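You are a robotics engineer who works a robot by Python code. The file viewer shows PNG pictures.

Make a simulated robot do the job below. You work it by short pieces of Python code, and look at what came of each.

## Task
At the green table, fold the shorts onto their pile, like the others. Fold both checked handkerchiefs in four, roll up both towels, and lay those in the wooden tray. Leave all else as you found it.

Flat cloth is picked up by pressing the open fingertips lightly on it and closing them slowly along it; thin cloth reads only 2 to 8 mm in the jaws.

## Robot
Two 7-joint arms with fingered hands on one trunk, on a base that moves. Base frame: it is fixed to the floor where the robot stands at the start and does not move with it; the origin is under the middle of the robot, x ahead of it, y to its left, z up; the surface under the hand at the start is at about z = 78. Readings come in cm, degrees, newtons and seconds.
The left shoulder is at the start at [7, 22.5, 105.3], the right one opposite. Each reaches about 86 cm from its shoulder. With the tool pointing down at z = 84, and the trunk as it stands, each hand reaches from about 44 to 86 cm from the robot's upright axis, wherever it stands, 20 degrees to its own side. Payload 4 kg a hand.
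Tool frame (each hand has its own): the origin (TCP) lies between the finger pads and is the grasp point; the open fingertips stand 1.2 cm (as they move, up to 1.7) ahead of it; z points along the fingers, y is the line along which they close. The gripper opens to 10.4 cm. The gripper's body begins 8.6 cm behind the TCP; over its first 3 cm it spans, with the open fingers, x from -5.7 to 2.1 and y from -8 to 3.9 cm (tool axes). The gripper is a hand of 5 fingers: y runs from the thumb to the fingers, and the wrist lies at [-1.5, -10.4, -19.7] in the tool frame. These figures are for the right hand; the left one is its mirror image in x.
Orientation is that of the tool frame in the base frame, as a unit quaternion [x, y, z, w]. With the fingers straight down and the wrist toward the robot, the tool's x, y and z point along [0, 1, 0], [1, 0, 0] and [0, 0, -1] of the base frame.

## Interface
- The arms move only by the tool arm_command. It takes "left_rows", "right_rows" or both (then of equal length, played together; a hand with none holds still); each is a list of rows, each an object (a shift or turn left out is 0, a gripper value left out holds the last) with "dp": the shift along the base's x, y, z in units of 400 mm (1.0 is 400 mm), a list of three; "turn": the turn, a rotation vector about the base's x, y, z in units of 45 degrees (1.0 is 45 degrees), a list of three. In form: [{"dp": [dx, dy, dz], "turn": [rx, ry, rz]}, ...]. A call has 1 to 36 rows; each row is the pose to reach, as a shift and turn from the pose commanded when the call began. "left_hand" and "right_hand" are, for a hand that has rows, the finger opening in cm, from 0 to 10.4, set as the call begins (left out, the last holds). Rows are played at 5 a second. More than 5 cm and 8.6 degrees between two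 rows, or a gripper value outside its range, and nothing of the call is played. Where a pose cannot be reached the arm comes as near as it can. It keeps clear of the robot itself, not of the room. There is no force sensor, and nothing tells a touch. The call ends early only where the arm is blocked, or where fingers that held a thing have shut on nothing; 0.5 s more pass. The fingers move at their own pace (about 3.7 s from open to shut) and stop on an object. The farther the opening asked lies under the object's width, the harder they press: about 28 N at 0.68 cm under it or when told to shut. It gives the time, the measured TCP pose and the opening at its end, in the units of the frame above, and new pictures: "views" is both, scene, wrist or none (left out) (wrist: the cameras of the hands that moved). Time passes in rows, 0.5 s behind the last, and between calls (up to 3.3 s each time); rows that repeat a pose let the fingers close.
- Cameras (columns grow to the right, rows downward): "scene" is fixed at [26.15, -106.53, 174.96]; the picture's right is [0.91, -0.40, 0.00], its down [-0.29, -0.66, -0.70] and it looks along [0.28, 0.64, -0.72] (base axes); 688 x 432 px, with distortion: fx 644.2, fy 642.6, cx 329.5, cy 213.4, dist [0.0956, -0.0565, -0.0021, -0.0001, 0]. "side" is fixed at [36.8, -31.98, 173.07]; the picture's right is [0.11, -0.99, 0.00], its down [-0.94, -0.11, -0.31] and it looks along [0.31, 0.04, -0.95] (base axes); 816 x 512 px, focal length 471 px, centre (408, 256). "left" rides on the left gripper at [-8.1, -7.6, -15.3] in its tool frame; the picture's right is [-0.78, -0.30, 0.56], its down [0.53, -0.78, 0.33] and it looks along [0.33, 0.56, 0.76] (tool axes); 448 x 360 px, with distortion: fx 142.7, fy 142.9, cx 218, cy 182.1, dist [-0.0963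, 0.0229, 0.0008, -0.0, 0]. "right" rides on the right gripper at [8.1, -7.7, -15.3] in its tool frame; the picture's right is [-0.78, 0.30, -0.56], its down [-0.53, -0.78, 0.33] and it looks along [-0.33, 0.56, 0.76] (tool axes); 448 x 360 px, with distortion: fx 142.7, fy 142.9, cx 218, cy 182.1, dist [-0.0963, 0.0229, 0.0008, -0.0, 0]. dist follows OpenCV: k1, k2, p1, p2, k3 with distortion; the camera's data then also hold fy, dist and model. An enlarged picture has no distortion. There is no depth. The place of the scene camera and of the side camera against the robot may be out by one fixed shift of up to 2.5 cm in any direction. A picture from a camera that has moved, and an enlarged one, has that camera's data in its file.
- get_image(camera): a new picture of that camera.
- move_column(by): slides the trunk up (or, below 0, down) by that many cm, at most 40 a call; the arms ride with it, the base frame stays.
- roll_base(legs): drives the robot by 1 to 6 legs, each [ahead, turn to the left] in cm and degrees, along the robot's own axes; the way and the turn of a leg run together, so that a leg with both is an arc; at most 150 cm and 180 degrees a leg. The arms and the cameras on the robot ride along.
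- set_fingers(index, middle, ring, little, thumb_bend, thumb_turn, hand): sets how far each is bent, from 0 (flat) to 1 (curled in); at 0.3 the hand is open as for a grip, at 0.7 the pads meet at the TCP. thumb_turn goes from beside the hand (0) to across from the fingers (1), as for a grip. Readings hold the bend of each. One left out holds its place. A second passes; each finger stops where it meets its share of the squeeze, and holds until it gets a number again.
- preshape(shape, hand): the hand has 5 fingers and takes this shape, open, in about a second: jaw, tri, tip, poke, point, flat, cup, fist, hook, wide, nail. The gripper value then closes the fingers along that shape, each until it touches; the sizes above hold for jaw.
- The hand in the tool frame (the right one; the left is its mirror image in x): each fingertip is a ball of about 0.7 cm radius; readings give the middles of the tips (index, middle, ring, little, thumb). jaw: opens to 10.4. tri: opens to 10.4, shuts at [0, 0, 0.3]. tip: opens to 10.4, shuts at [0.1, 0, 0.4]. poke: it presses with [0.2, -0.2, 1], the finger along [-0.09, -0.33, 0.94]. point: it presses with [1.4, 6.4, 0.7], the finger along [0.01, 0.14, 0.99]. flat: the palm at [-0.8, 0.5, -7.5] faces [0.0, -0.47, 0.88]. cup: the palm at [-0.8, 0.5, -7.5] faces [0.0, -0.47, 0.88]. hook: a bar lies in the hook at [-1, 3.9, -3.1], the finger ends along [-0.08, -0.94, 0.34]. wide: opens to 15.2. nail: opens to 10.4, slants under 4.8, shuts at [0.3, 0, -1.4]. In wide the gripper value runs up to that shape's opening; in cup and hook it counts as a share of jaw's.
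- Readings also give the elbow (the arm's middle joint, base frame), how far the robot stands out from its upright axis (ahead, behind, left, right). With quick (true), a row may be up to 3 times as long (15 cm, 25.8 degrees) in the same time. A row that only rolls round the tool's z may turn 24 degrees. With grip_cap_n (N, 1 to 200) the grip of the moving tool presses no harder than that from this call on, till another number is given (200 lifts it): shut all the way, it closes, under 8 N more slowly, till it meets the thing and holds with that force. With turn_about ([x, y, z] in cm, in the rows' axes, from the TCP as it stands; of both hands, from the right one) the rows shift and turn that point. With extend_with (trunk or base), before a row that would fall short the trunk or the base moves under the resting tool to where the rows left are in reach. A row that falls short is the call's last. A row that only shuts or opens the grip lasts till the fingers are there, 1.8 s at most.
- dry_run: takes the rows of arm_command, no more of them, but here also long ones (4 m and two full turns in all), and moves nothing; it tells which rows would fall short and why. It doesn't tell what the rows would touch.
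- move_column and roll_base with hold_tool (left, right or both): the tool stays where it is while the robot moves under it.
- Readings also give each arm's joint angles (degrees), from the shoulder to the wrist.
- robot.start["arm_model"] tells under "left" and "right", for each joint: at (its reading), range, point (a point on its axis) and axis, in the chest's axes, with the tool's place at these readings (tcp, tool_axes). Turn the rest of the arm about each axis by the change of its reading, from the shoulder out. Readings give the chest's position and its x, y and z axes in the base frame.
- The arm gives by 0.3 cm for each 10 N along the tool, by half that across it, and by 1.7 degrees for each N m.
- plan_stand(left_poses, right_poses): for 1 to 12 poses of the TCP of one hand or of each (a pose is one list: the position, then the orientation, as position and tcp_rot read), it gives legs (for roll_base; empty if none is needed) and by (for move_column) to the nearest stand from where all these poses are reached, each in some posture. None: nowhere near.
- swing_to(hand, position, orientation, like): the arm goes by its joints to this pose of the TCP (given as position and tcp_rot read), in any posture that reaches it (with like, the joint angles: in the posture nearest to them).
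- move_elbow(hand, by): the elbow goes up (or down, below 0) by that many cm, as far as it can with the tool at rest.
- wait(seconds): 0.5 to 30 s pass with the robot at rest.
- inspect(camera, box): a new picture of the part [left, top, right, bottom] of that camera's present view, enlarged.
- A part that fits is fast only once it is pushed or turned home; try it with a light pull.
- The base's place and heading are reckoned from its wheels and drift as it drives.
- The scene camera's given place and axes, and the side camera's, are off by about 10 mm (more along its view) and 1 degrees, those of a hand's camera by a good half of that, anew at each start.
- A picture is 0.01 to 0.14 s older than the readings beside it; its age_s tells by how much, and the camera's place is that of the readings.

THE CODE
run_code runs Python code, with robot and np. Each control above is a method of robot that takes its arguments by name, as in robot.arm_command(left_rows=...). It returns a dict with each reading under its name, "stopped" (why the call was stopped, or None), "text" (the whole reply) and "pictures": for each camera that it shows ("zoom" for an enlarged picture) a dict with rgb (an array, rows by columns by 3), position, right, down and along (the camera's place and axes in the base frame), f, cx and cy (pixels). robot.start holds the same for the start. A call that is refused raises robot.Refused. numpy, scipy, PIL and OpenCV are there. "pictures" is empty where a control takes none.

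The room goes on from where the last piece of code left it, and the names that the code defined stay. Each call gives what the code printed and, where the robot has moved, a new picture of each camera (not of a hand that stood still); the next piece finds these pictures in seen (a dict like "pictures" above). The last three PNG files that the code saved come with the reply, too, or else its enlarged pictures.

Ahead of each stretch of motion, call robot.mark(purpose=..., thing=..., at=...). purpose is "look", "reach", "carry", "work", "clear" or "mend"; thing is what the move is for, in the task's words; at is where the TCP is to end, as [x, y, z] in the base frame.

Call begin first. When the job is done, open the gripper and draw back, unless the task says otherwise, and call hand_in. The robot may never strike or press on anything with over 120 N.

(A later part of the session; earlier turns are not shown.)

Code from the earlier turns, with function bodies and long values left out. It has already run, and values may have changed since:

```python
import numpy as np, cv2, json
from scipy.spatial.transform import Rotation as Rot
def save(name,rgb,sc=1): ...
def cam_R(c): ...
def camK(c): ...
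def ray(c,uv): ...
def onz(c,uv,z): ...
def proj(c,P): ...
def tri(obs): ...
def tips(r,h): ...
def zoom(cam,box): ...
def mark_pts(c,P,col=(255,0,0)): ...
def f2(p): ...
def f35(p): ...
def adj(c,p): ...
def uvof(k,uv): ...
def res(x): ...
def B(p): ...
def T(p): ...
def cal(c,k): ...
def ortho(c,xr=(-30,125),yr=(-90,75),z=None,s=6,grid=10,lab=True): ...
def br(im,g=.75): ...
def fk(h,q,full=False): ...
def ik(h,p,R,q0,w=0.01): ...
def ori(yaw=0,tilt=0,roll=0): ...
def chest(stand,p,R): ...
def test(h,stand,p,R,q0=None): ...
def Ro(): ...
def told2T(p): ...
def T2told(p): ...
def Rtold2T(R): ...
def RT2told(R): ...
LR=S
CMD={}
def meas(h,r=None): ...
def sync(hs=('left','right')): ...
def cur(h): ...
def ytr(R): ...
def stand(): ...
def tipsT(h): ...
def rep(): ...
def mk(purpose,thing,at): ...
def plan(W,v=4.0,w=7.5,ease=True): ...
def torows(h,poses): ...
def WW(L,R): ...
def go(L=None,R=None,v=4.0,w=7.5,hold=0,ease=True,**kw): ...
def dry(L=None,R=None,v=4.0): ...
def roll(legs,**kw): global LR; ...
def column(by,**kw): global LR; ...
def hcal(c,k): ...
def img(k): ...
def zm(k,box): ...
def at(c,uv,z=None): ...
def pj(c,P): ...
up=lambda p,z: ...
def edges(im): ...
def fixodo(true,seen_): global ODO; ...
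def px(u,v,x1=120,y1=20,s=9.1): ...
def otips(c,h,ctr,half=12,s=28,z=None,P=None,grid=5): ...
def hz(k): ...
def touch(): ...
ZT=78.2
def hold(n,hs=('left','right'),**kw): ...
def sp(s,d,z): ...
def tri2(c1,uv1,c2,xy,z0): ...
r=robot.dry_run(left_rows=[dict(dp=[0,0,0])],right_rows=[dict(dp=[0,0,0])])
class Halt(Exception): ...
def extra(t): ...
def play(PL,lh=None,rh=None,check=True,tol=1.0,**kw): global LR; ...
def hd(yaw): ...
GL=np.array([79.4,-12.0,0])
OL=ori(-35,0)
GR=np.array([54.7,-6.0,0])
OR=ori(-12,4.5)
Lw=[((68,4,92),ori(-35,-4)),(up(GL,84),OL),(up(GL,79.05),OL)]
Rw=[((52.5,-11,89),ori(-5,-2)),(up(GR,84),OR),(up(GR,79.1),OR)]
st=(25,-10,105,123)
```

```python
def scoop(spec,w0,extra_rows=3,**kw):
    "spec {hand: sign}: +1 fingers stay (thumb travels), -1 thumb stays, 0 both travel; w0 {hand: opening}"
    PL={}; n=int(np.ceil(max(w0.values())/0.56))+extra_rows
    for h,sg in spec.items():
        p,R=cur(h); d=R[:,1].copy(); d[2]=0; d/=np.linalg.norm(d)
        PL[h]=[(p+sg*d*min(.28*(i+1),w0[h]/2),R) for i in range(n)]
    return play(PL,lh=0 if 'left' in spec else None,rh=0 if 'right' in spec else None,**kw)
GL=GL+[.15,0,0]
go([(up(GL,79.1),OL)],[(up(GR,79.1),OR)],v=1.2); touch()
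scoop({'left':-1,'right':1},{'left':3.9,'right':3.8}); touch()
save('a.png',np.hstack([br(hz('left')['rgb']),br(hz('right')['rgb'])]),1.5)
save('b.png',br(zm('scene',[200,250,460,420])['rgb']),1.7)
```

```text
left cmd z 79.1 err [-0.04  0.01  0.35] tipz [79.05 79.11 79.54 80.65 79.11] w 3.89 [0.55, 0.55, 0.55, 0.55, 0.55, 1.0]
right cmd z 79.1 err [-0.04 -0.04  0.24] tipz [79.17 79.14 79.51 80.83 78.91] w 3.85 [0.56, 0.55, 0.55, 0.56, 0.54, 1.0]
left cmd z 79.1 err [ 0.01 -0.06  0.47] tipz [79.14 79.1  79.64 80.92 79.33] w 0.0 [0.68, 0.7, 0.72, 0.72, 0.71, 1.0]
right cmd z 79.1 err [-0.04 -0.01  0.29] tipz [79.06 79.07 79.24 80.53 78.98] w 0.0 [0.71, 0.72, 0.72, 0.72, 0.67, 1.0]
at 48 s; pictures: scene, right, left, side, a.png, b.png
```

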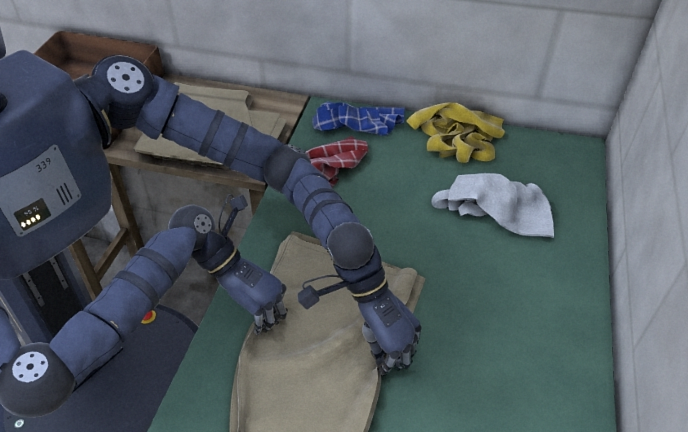

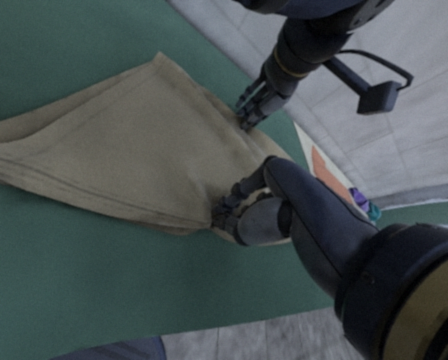

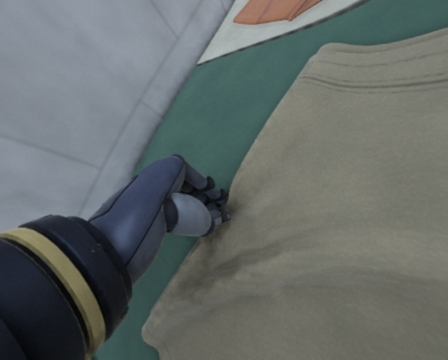

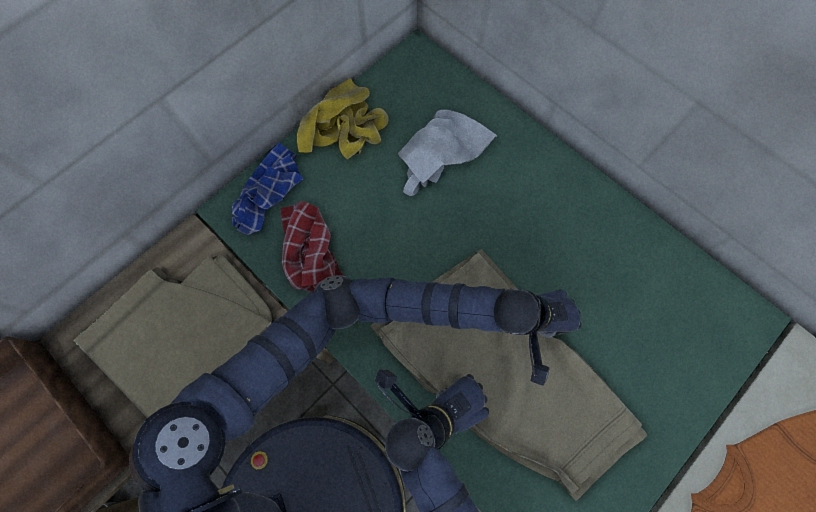

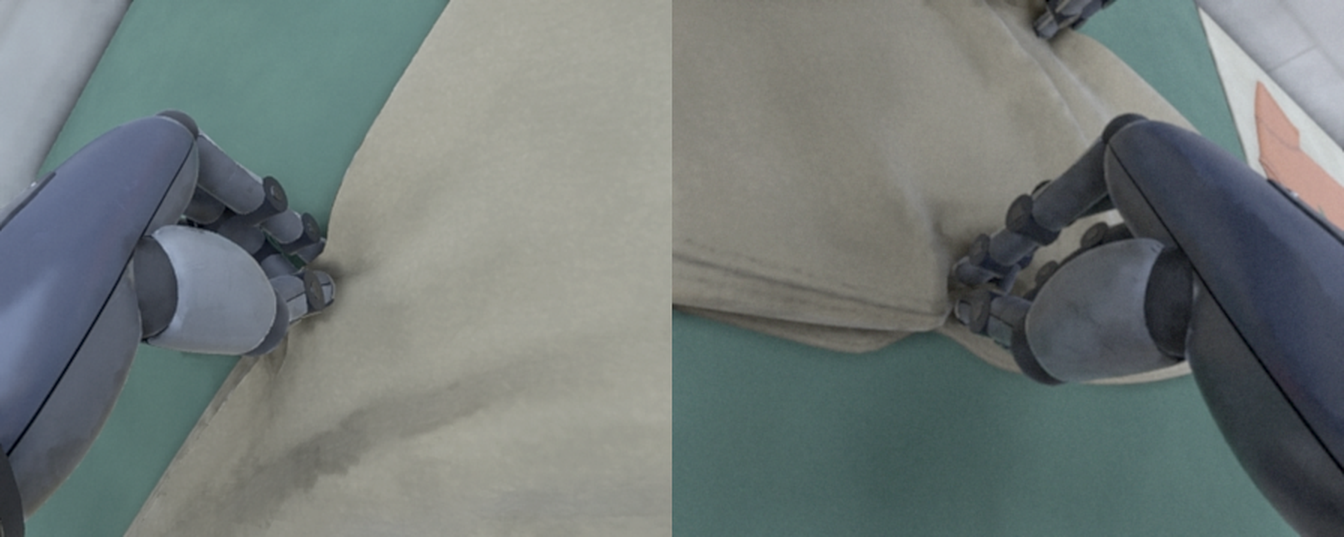

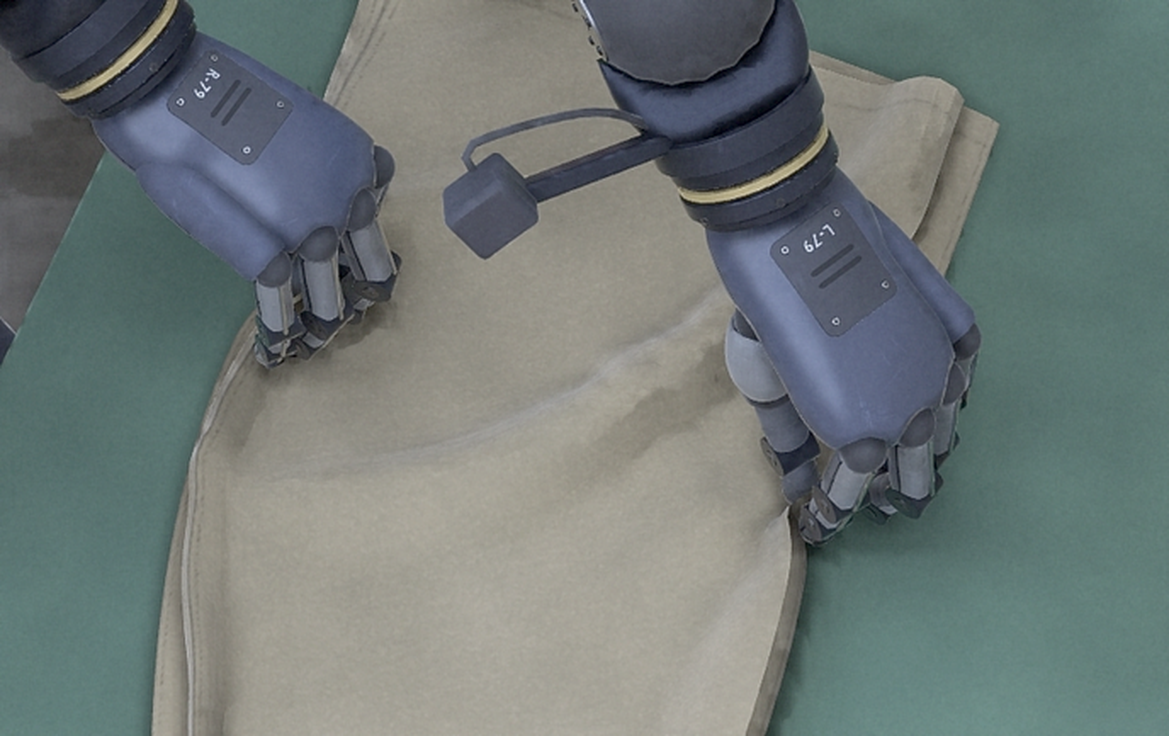

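```python
pl,pr=cur('left')[0],cur('right')[0]
mk('work','shorts',up(pl,112))
go([(up(pl+[.3,0,0],84.5),OL)],[(up(pr+[-.3,0,0],84.5),ori(-12,0))],v=1.5); touch()
save('a.png',np.hstack([br(hz('left')['rgb']),br(hz('right')['rgb'])]),1.5)
save('b.png',br(zm('scene',[200,240,460,410])['rgb']),1.7)
```

```text
left cmd z 84.5 err [-0.02  0.01 -0.01] tipz [83.98 83.99 84.56 85.84 84.22] w 0.0 [0.67, 0.7, 0.72, 0.72, 0.71, 1.0]
right cmd z 84.5 err [0.07 0.03 0.04] tipz [84.25 84.22 84.5  85.7  84.22] w 0.0 [0.71, 0.71, 0.72, 0.72, 0.67, 1.0]
at 49 s; pictures: scene, right, left, side, a.png, b.png
```

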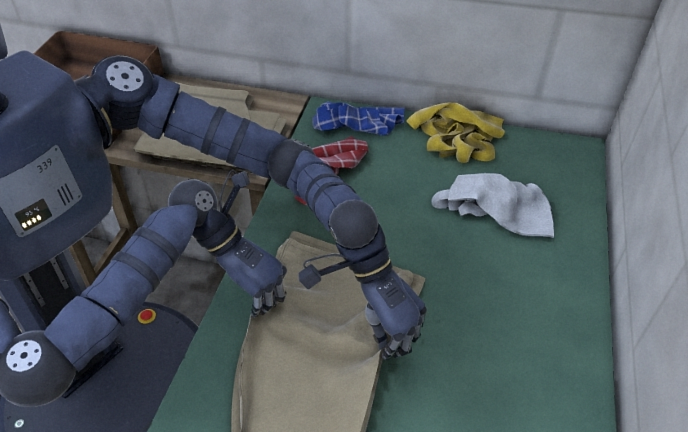

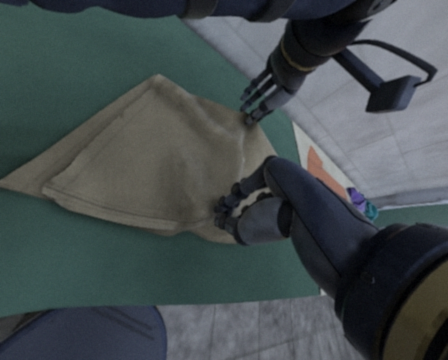

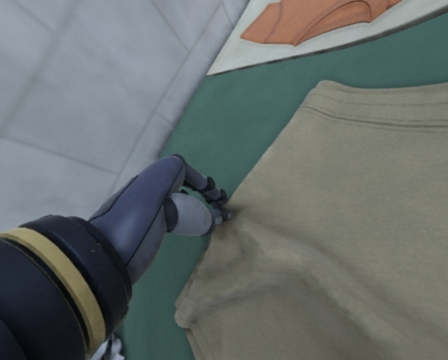

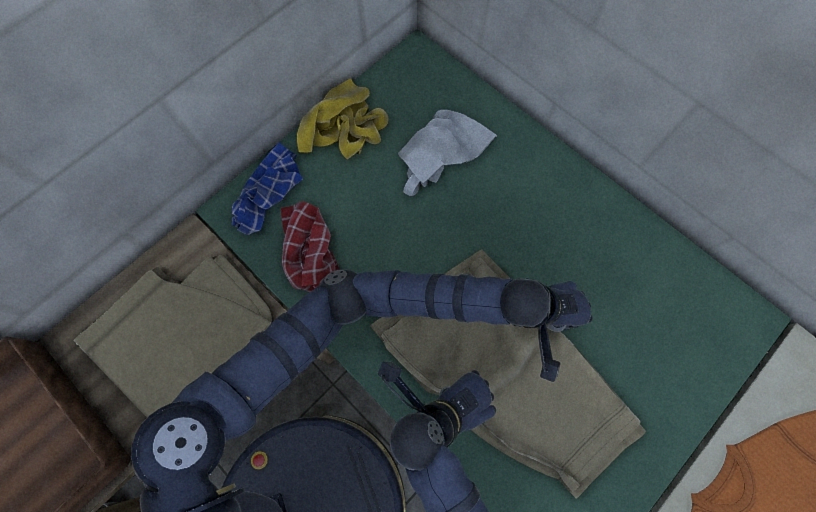

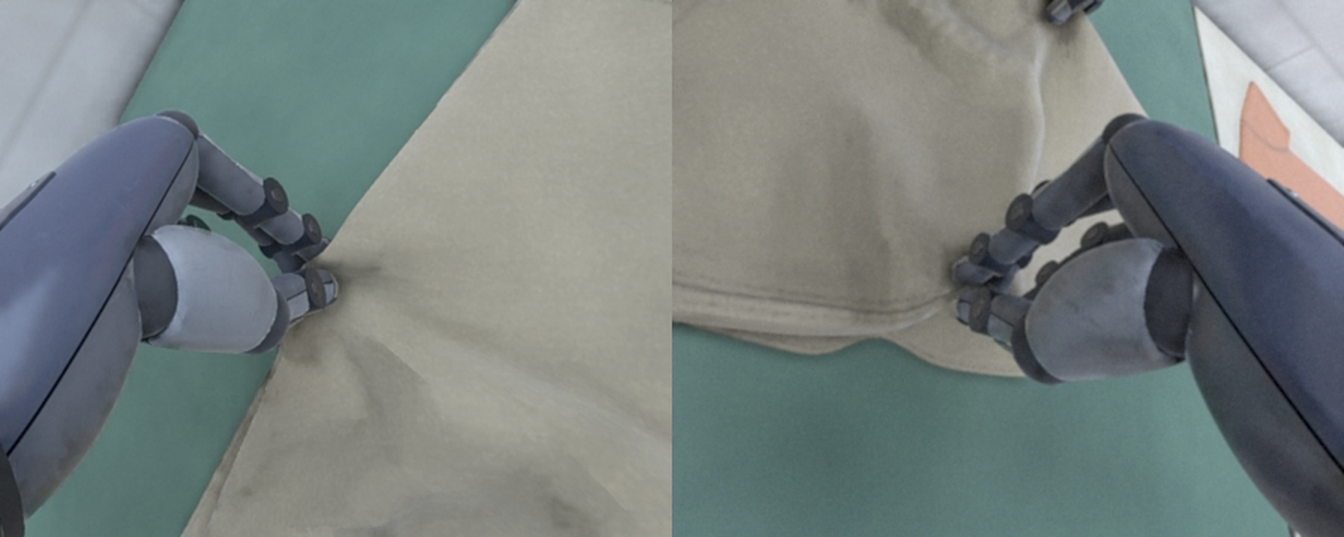

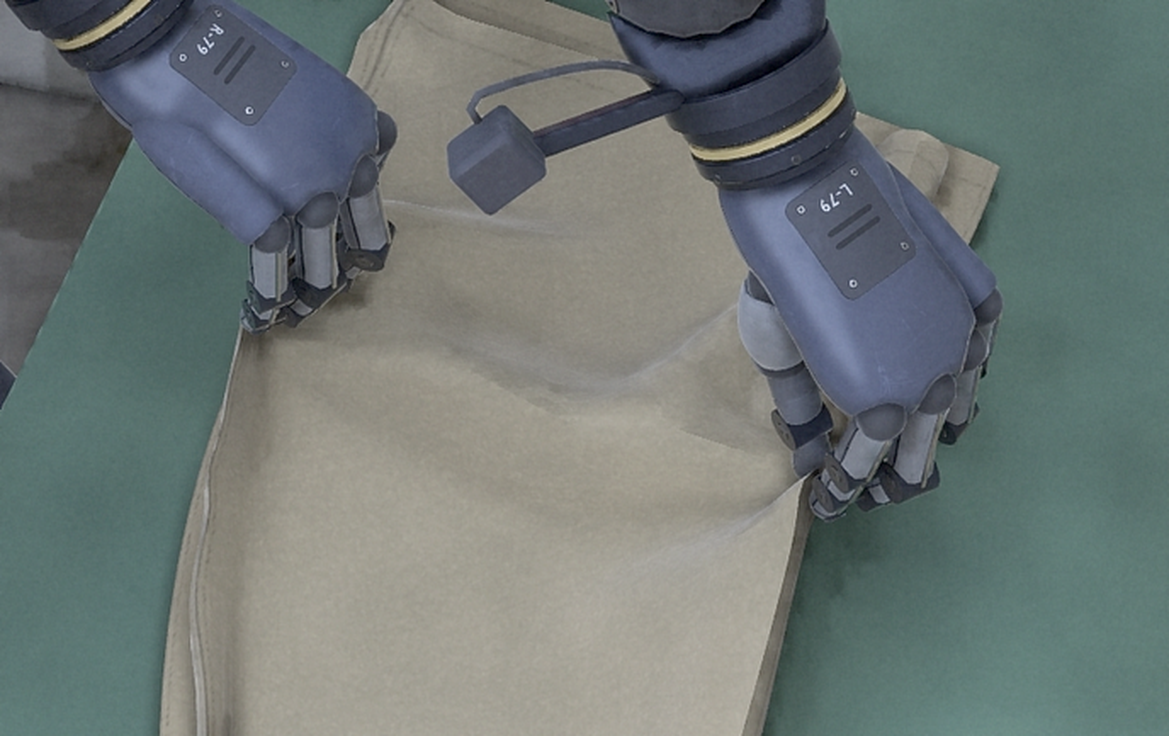

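```python
save('a.png',br(zm('right',[130,180,270,280])['rgb']),2.5)
save('b.png',np.hstack([otips(img('right'),'right',(57,-3),half=12,s=28,z=78.4),otips(zm('side',[370,320,560,500]),'right',(57,-3),half=12,s=28,z=78.4)]))
save('c.png',br(zm('scene',[340,290,440,400])['rgb']),1.7)
```

```text
at 49 s; pictures: a.png, b.png, c.png
```

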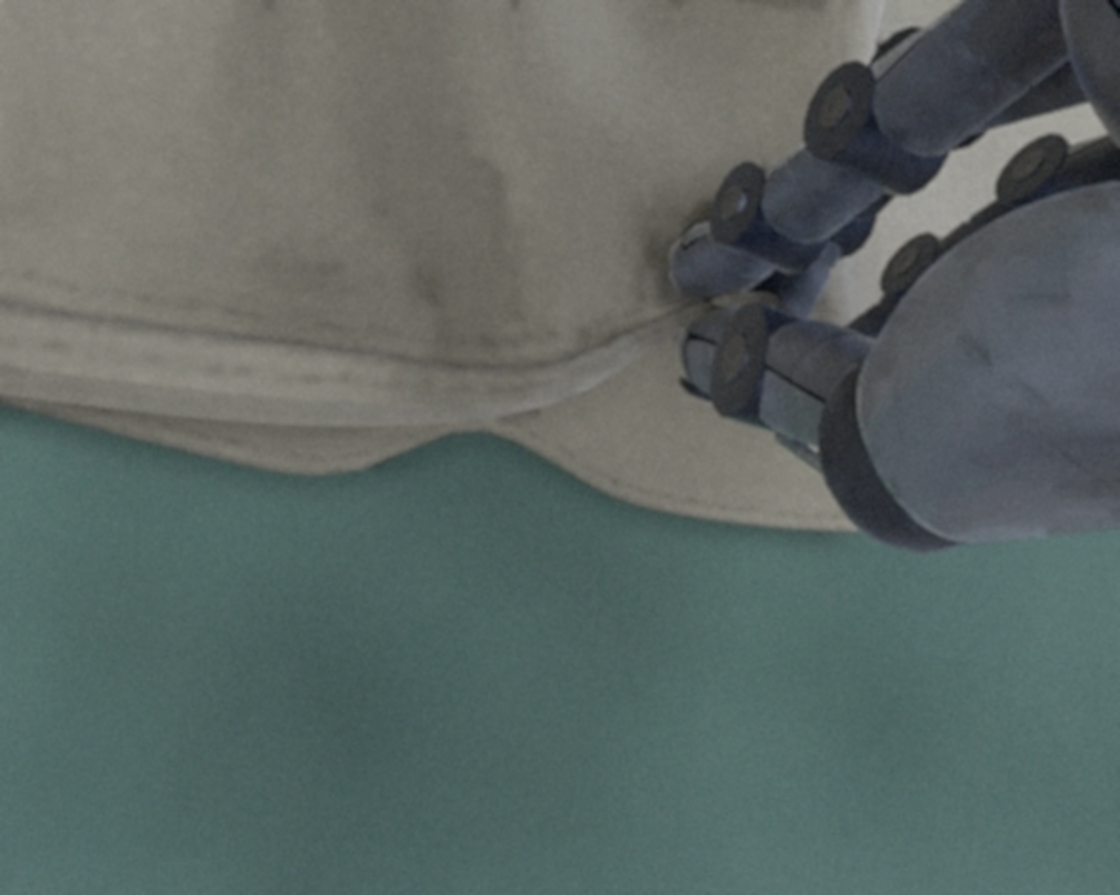

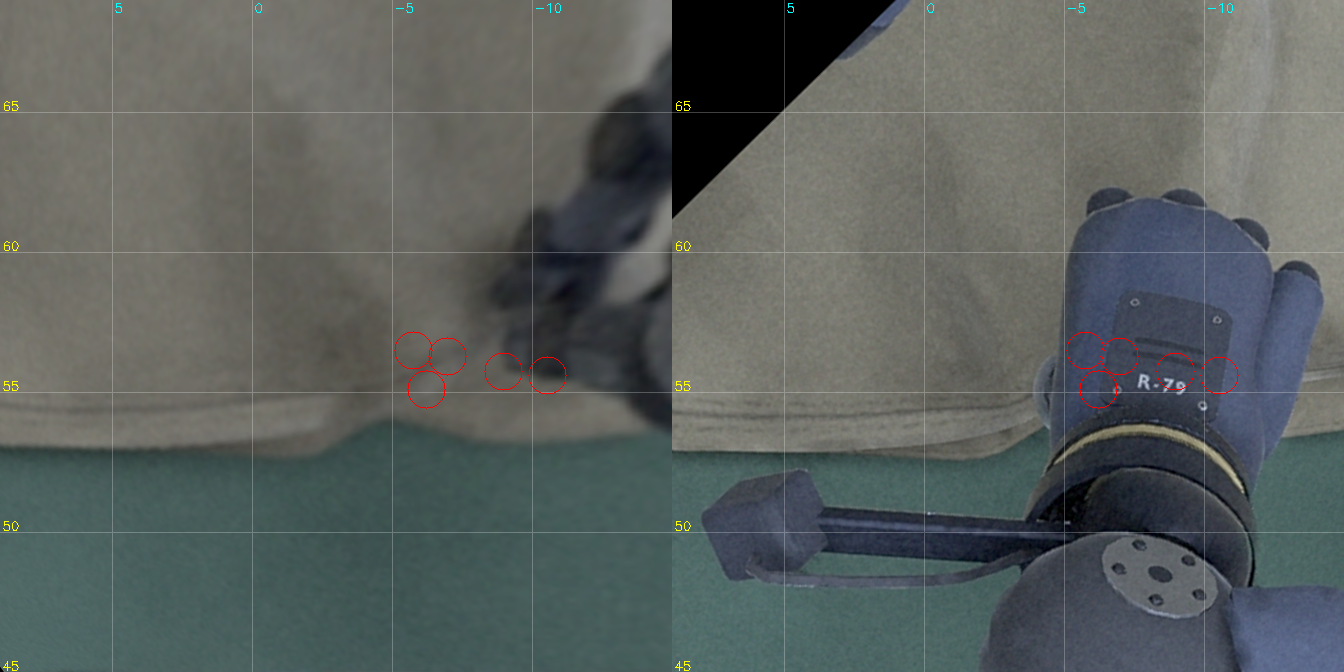

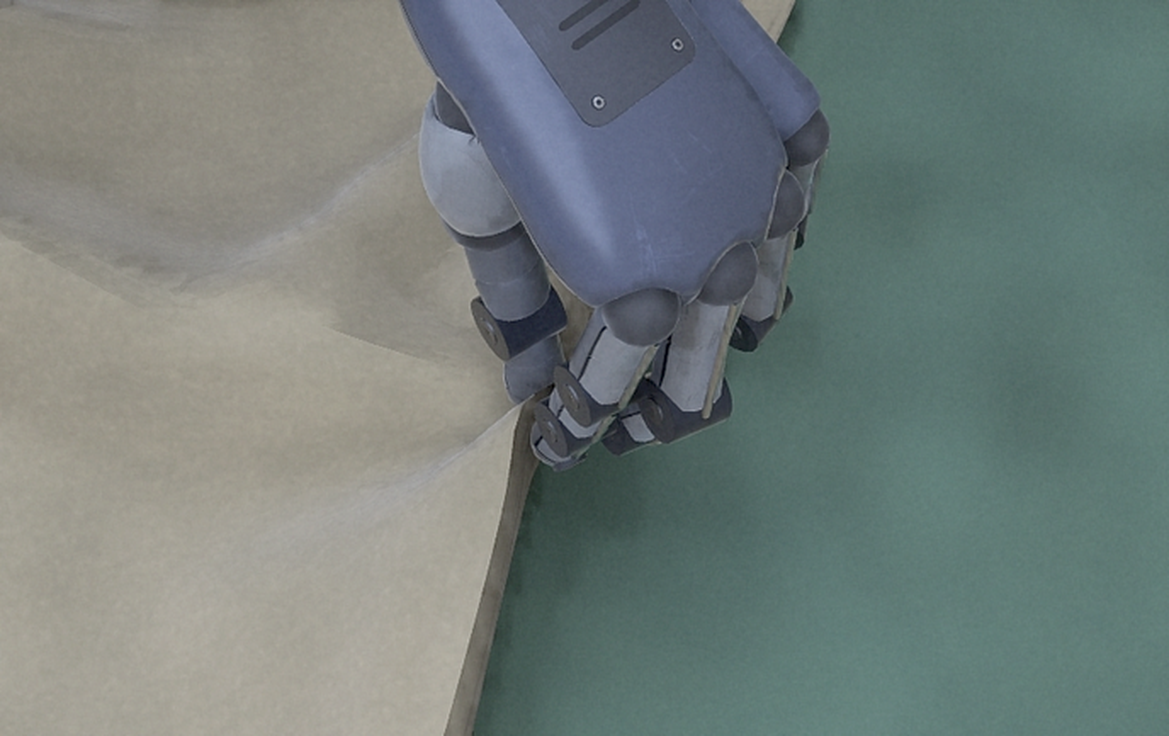

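```python
mk('mend','shorts',(45.5,-6.3,79.2))
column(18,hold_tool='both'); rep()
pl,pr=cur('left')[0],cur('right')[0]
Lw=[(up(pl,81),OL),(up(pl+[-11.8,0,0],81),OL)]
Rw=[((58.0,-6.4,79.2),ori(-8,10)),((46.2,-6.4,79.2),ori(-8,10))]
dry(Lw+[Lw[-1]]*3,Rw+[((43.5,-6.4,80),ori(-3,45)),((39,-6.4,77),ori(0,78)),((43.3,-6.4,78.6),ori(0,78))])
c=img('right'); 
for u in (20,120,220,300):
    col=c['rgb'][270:330,u].astype(int); g=col[:,1]-col[:,0]; v=270+np.where(g>10)[0].max()+.5; print(at(c,(u,v),ZT))
```

```text
left [ 78.27 -10.86  84.38] ytr [-35.2  -0.2   0. ] err [0. 0. 0.] w 0.0 q [ 48.  26. -48.  69.  38. -58.  18.] elb [ 50.  19. 104.]
right [56.3  -6.44 84.46] ytr [-12.1   0.1  -0.3] err [0. 0. 0.] w 0.0 q [ 66.  -2. -99.  89.  29. -79.  89.] elb [ 34. -34. 110.]
stand [  7.67  -1.3  -23.32 123.  ] t 52.7 stopped: None
18 rows: every row is in reach
left fingertips at the last pose, as now bent (base frame): [[43.8, -51.8, 80.6], [45.1, -51.2, 80.6], [47.0, -50.2, 81.1], [48.5, -49.9, 82.4], [44.0, -50.2, 80.8]]
right fingertips at the last pose, as now bent (base frame): [[30.0, -32.5, 78.6], [29.1, -33.6, 78.7], [27.7, -35.0, 78.7], [25.8, -35.4, 79.1], [29.3, -33.0, 77.4]]
[44.85  7.98 78.2 ]
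[44.71  1.06 78.2 ]
[ 44.73 -11.97  78.2 ]
[ 44.49 -33.92  78.2 ]
at 53 s; pictures: scene, side
```

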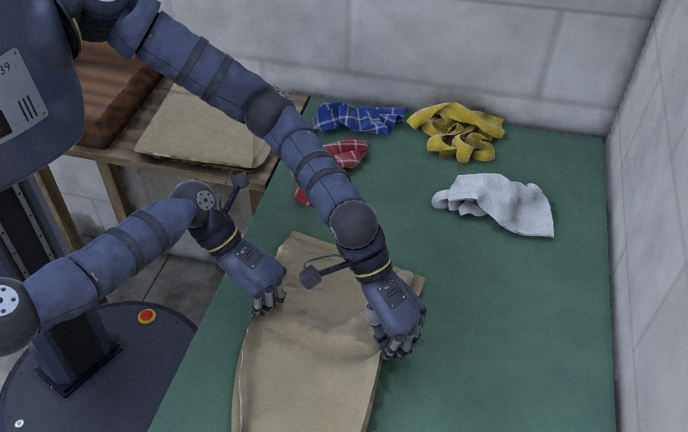

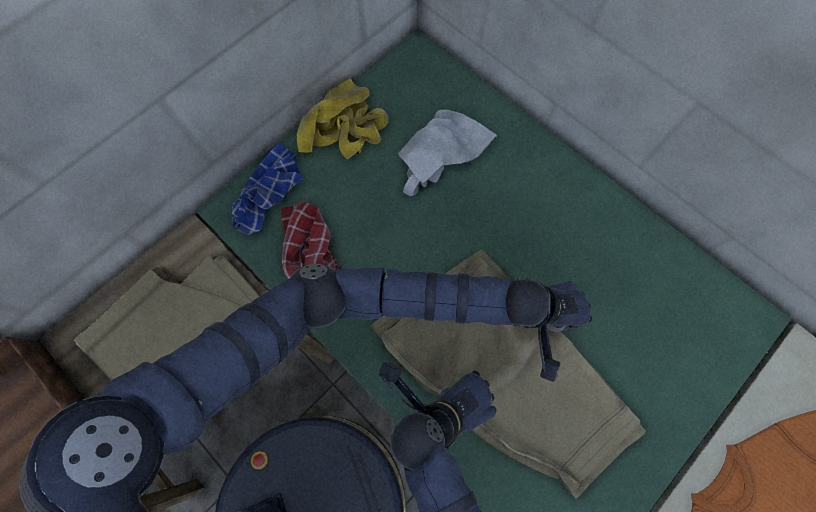

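```python
go([(up(pl,80.3),OL)],[((58.0,-6.4,80.8),ori(-8,10))],v=2)
go(R=[((58.0,-6.4,79.15),ori(-8,10))],v=.8); touch()
go([(up(pl+[-3.5,0,0],80.3),OL)],[((54.5,-6.4,79.15),ori(-8,10))],v=1.0); touch()
z=zm('side',[330,230,670,512]); save('a.png',ortho(z,(38,88),(-42,22),s=16,z=78.6,grid=5))
save('b.png',br(zm('right',[100,150,300,300])['rgb']),2)
```

```text
left cmd z 80.3 err [-0.1  -0.04  0.17] tipz [79.96 79.97 80.54 81.83 80.2 ] w 0.0 [0.67, 0.7, 0.72, 0.72, 0.71, 1.0]
right cmd z 79.15 err [-0.   -0.02  0.42] tipz [79.29 79.3  79.49 80.7  79.08] w 0.0 [0.71, 0.71, 0.72, 0.72, 0.67, 1.0]
left cmd z 80.3 err [-0.03 -0.08  0.17] tipz [79.96 79.97 80.54 81.82 80.2 ] w 0.0 [0.67, 0.7, 0.72, 0.72, 0.71, 1.0]
right cmd z 79.15 err [0.15 0.06 0.41] tipz [79.22 79.29 79.47 80.67 79.07] w 0.0 [0.71, 0.71, 0.72, 0.72, 0.67, 1.0]
at 56 s; pictures: scene, right, left, side, a.png, b.png
```

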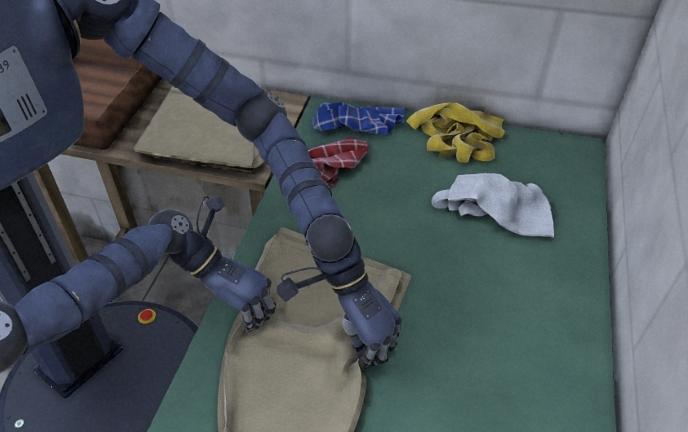

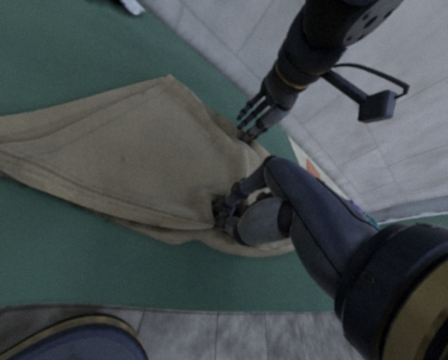

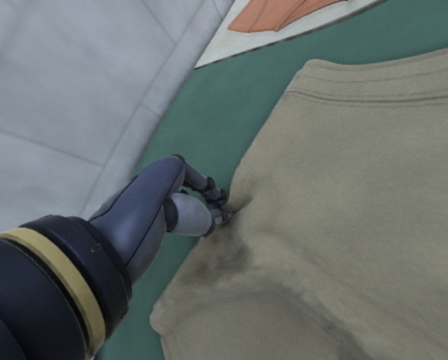

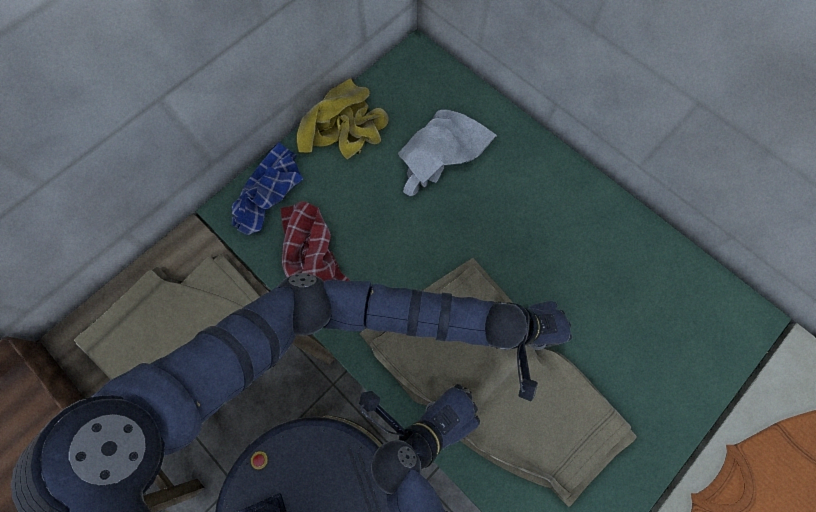

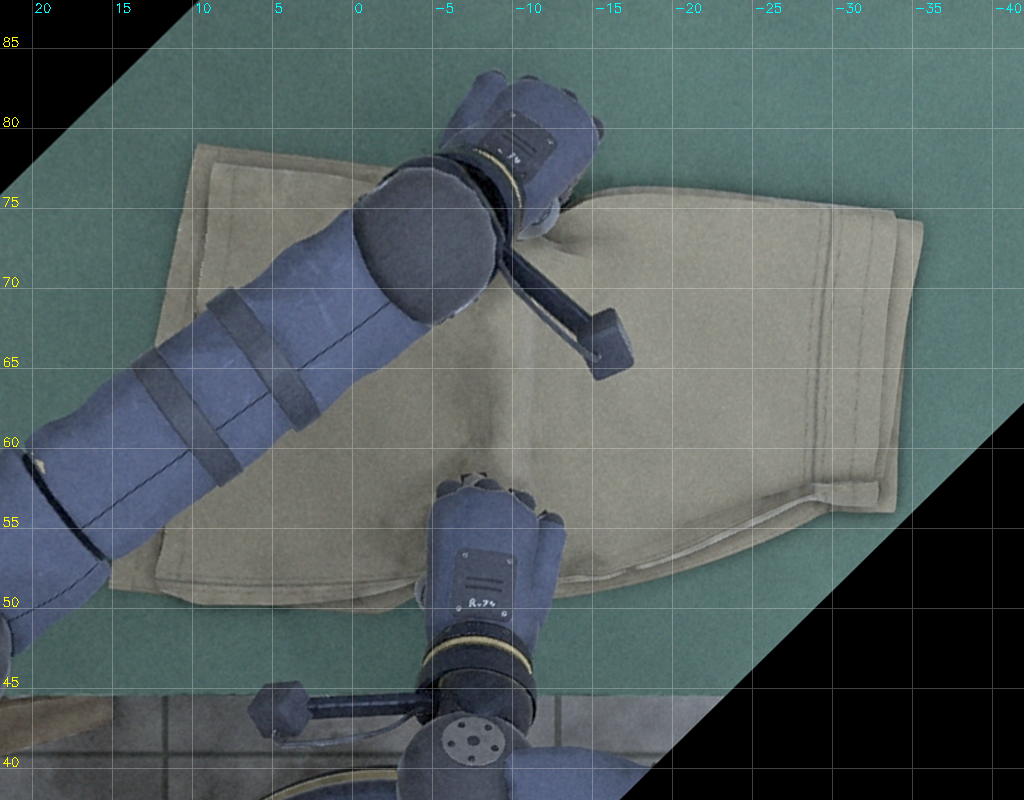

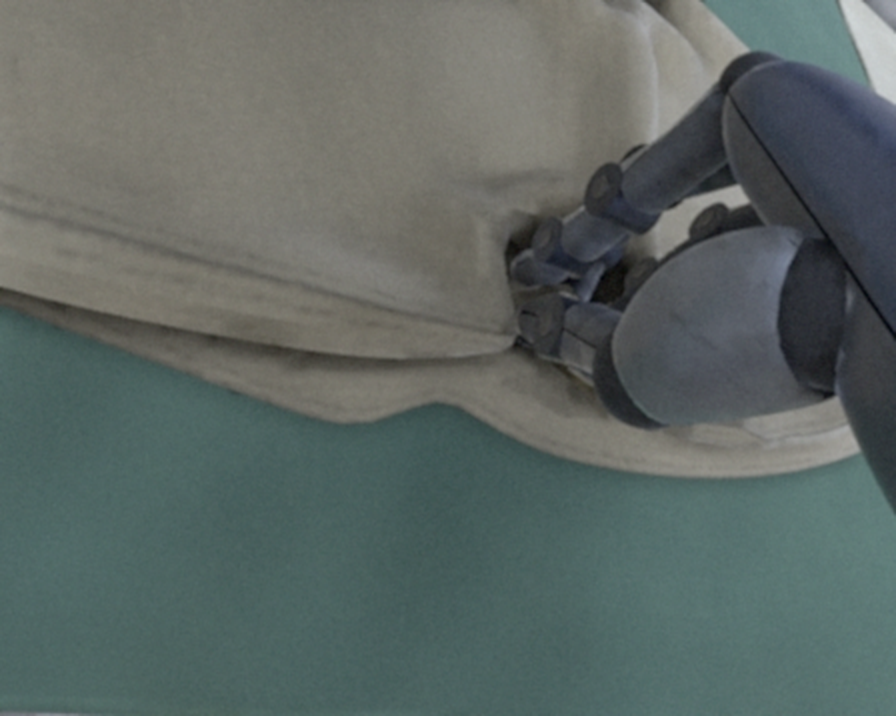

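```python
go([(up(pl+[-11.0,0,0],80.3),OL)],[((46.0,-6.4,79.2),ori(-8,10))],v=1.4); touch()
go(R=[((45.7,-6.4,81.2),ori(-8,16)),((43.6,-6.4,80.3),ori(-3,50))],v=1.5); rep()
z=zm('side',[300,250,640,512]); save('a.png',ortho(z,(32,82),(-42,22),s=16,z=78.6,grid=5))
save('b.png',br(zm('right',[80,120,320,300])['rgb']),2)
save('c.png',br(zm('scene',[150,260,330,400])['rgb']),1.6)
```

```text
left cmd z 80.3 err [-0.02 -0.03  0.11] tipz [79.9  79.91 80.48 81.77 80.14] w 0.0 [0.67, 0.7, 0.72, 0.72, 0.71, 1.0]
right cmd z 79.2 err [0.16 0.01 0.37] tipz [79.23 79.3  79.48 80.68 79.08] w 0.0 [0.71, 0.71, 0.72, 0.72, 0.67, 1.0]
left [ 67.25 -10.9   80.39] ytr [-34.9   0.2  -0. ] err [-0.02 -0.04  0.09] w 0.0 q [ 33.  30. -48.  91.  24. -62.  34.] elb [ 45.  24. 100.]
right [43.63 -6.44 80.34] ytr [-2.6 50.  -0. ] err [ 0.03 -0.04  0.04] w 0.0 q [  37.   10. -120.   97.  -57.  -92.  109.] elb [ 21. -36.  97.]
stand [  7.67  -1.3  -23.32 123.28] t 60.3 stopped: None
at 60 s; pictures: scene, right, left, side, a.png, b.png, c.png
```

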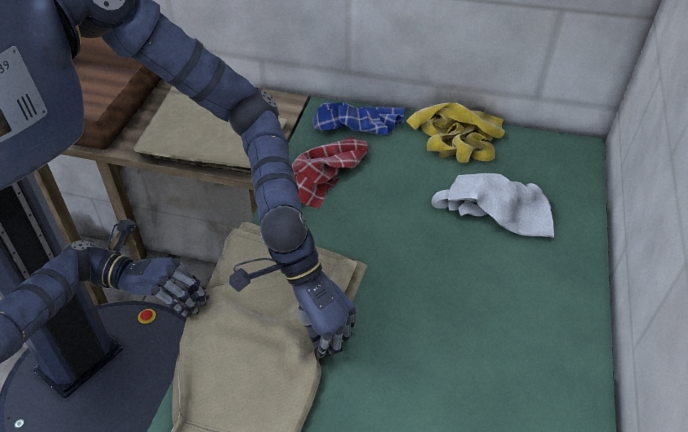

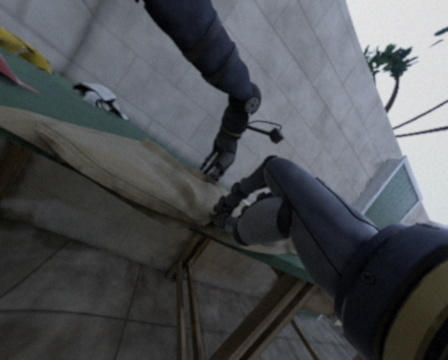

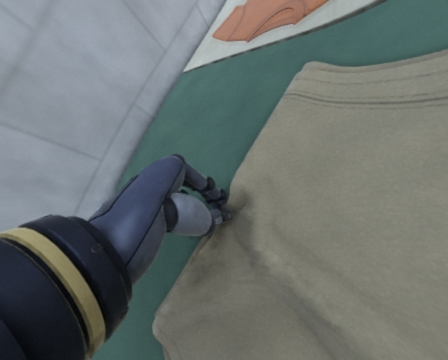

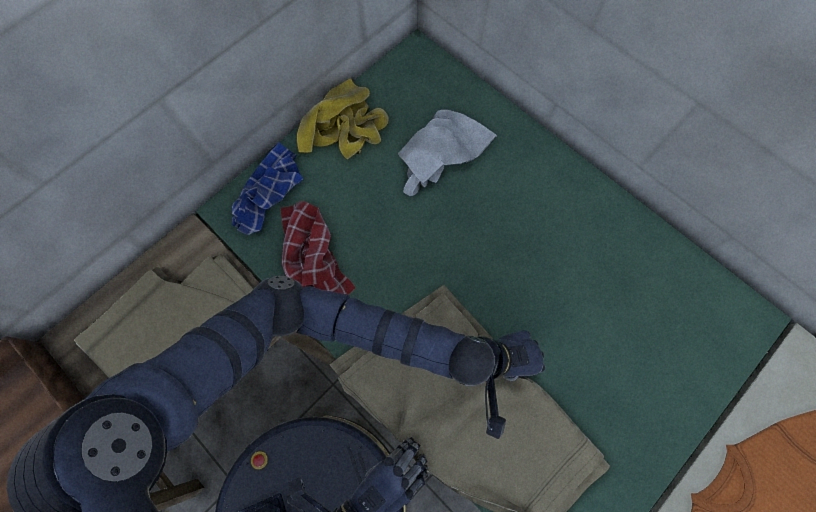

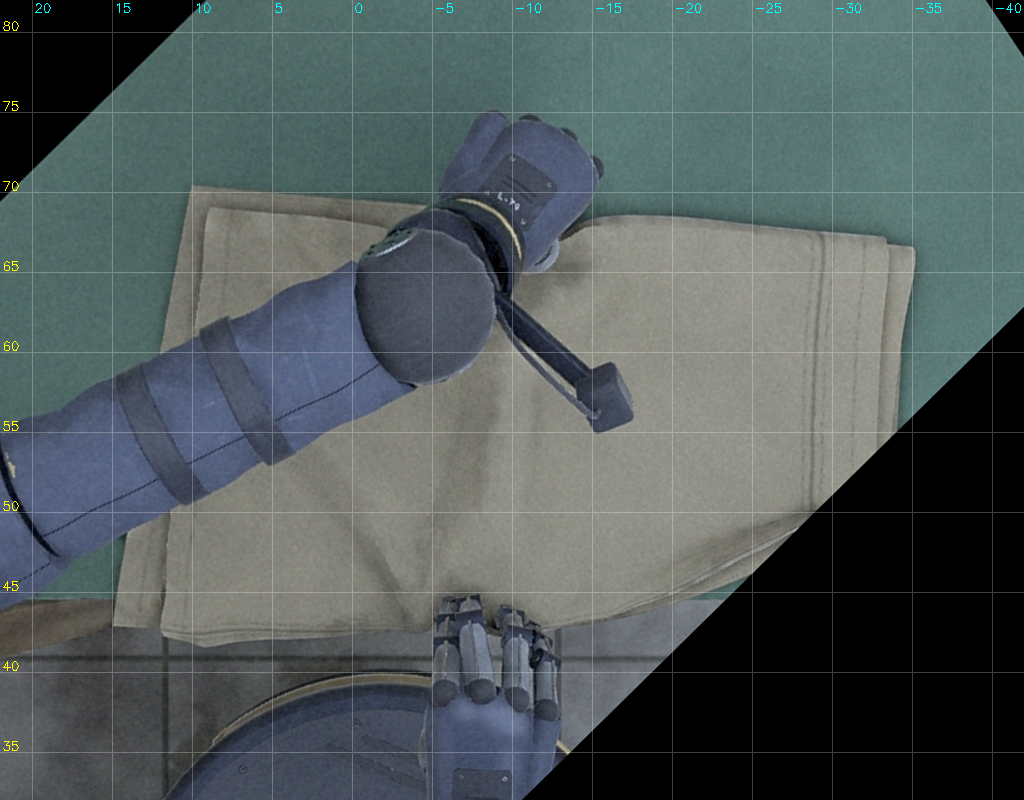

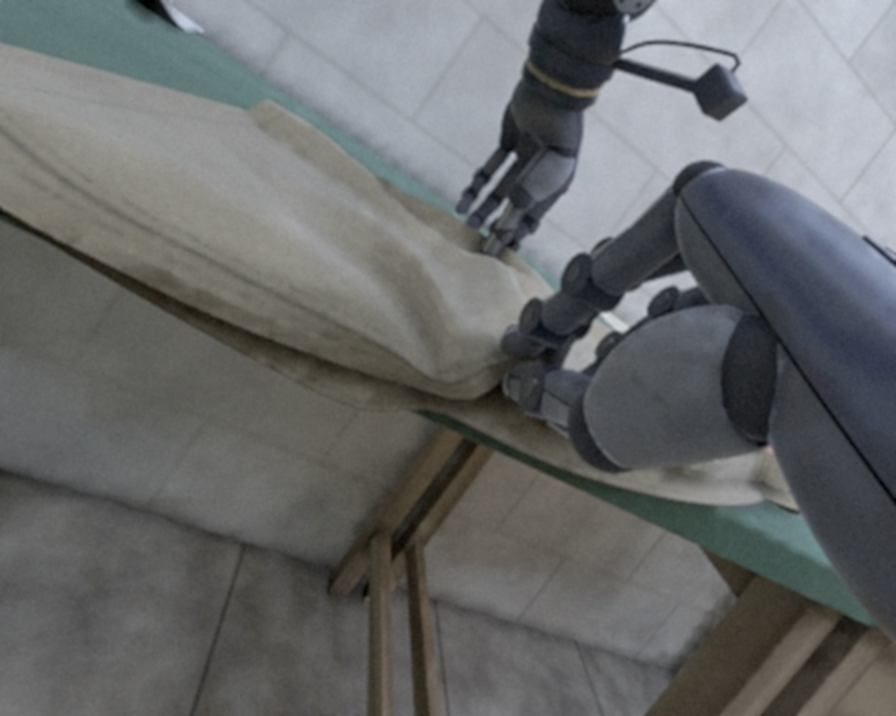

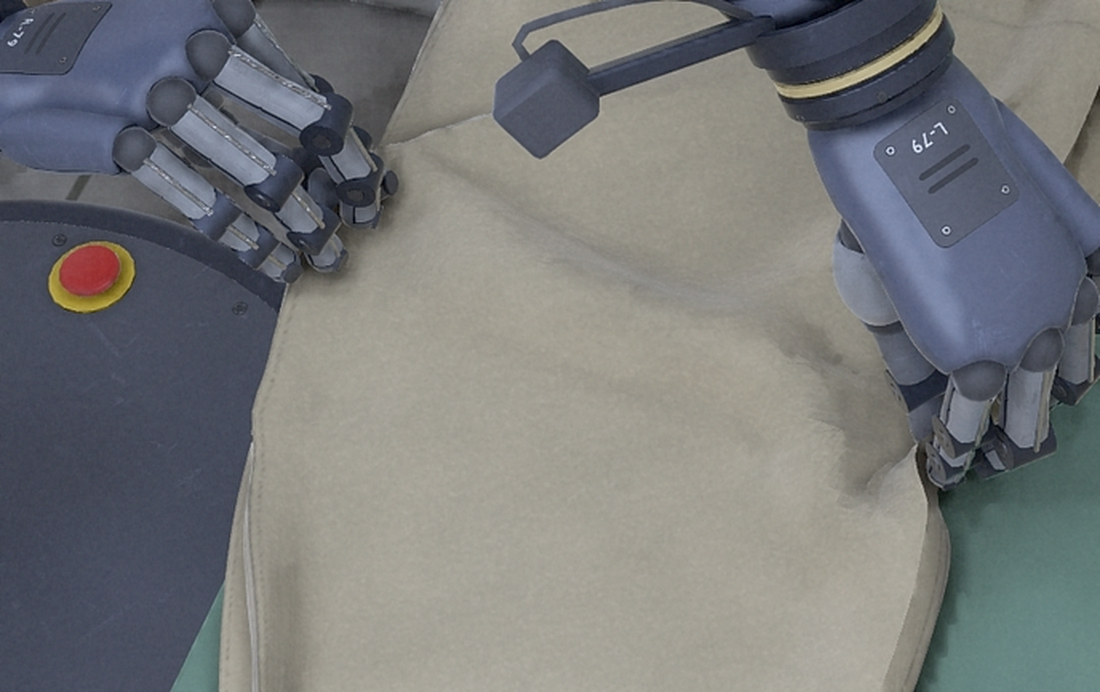

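```python
go(R=[((42.3,-6.5,80.0),ori(-2,58)),((40.3,-7,78.0),ori(0,78))],v=[.35,1],rh=5.5,hold=1); rep(); print(tipsT('right'))
zr=zm('right',[80,120,320,300]); save('b.png',br(zr['rgb'],.6),2)
zs=zm('side',[340,380,500,512]); save('a.png',otips(zs,'right',(43,-6),half=10,s=36,z=78.2))
save('c.png',br(zm('scene',[150,260,290,370])['rgb']),1.6)
```

```text
left [ 67.25 -10.9   80.41] ytr [-34.9   0.2  -0. ] err [-0.02 -0.04  0.11] w 0.0 q [ 33.  30. -48.  91.  24. -62.  34.] elb [ 45.  24. 100.]
right [40.25 -6.97 78.06] ytr [ 0.5 78.2 -0.1] err [-0.05  0.03  0.06] w 5.47 q [  20.    9. -113.   67.  -98.  -96.  128.] elb [ 13. -32.  92.]
stand [  7.65  -1.29 -23.32 123.25] t 62.4 stopped: None
[[ 41.35  -6.29  81.38]
 [ 41.33  -8.01  81.4 ]
 [ 40.97  -9.62  81.5 ]
 [ 39.9  -11.18  81.98]
 [ 39.84  -7.03  74.57]]
at 62 s; pictures: scene, right, side, b.png, a.png, c.png
```

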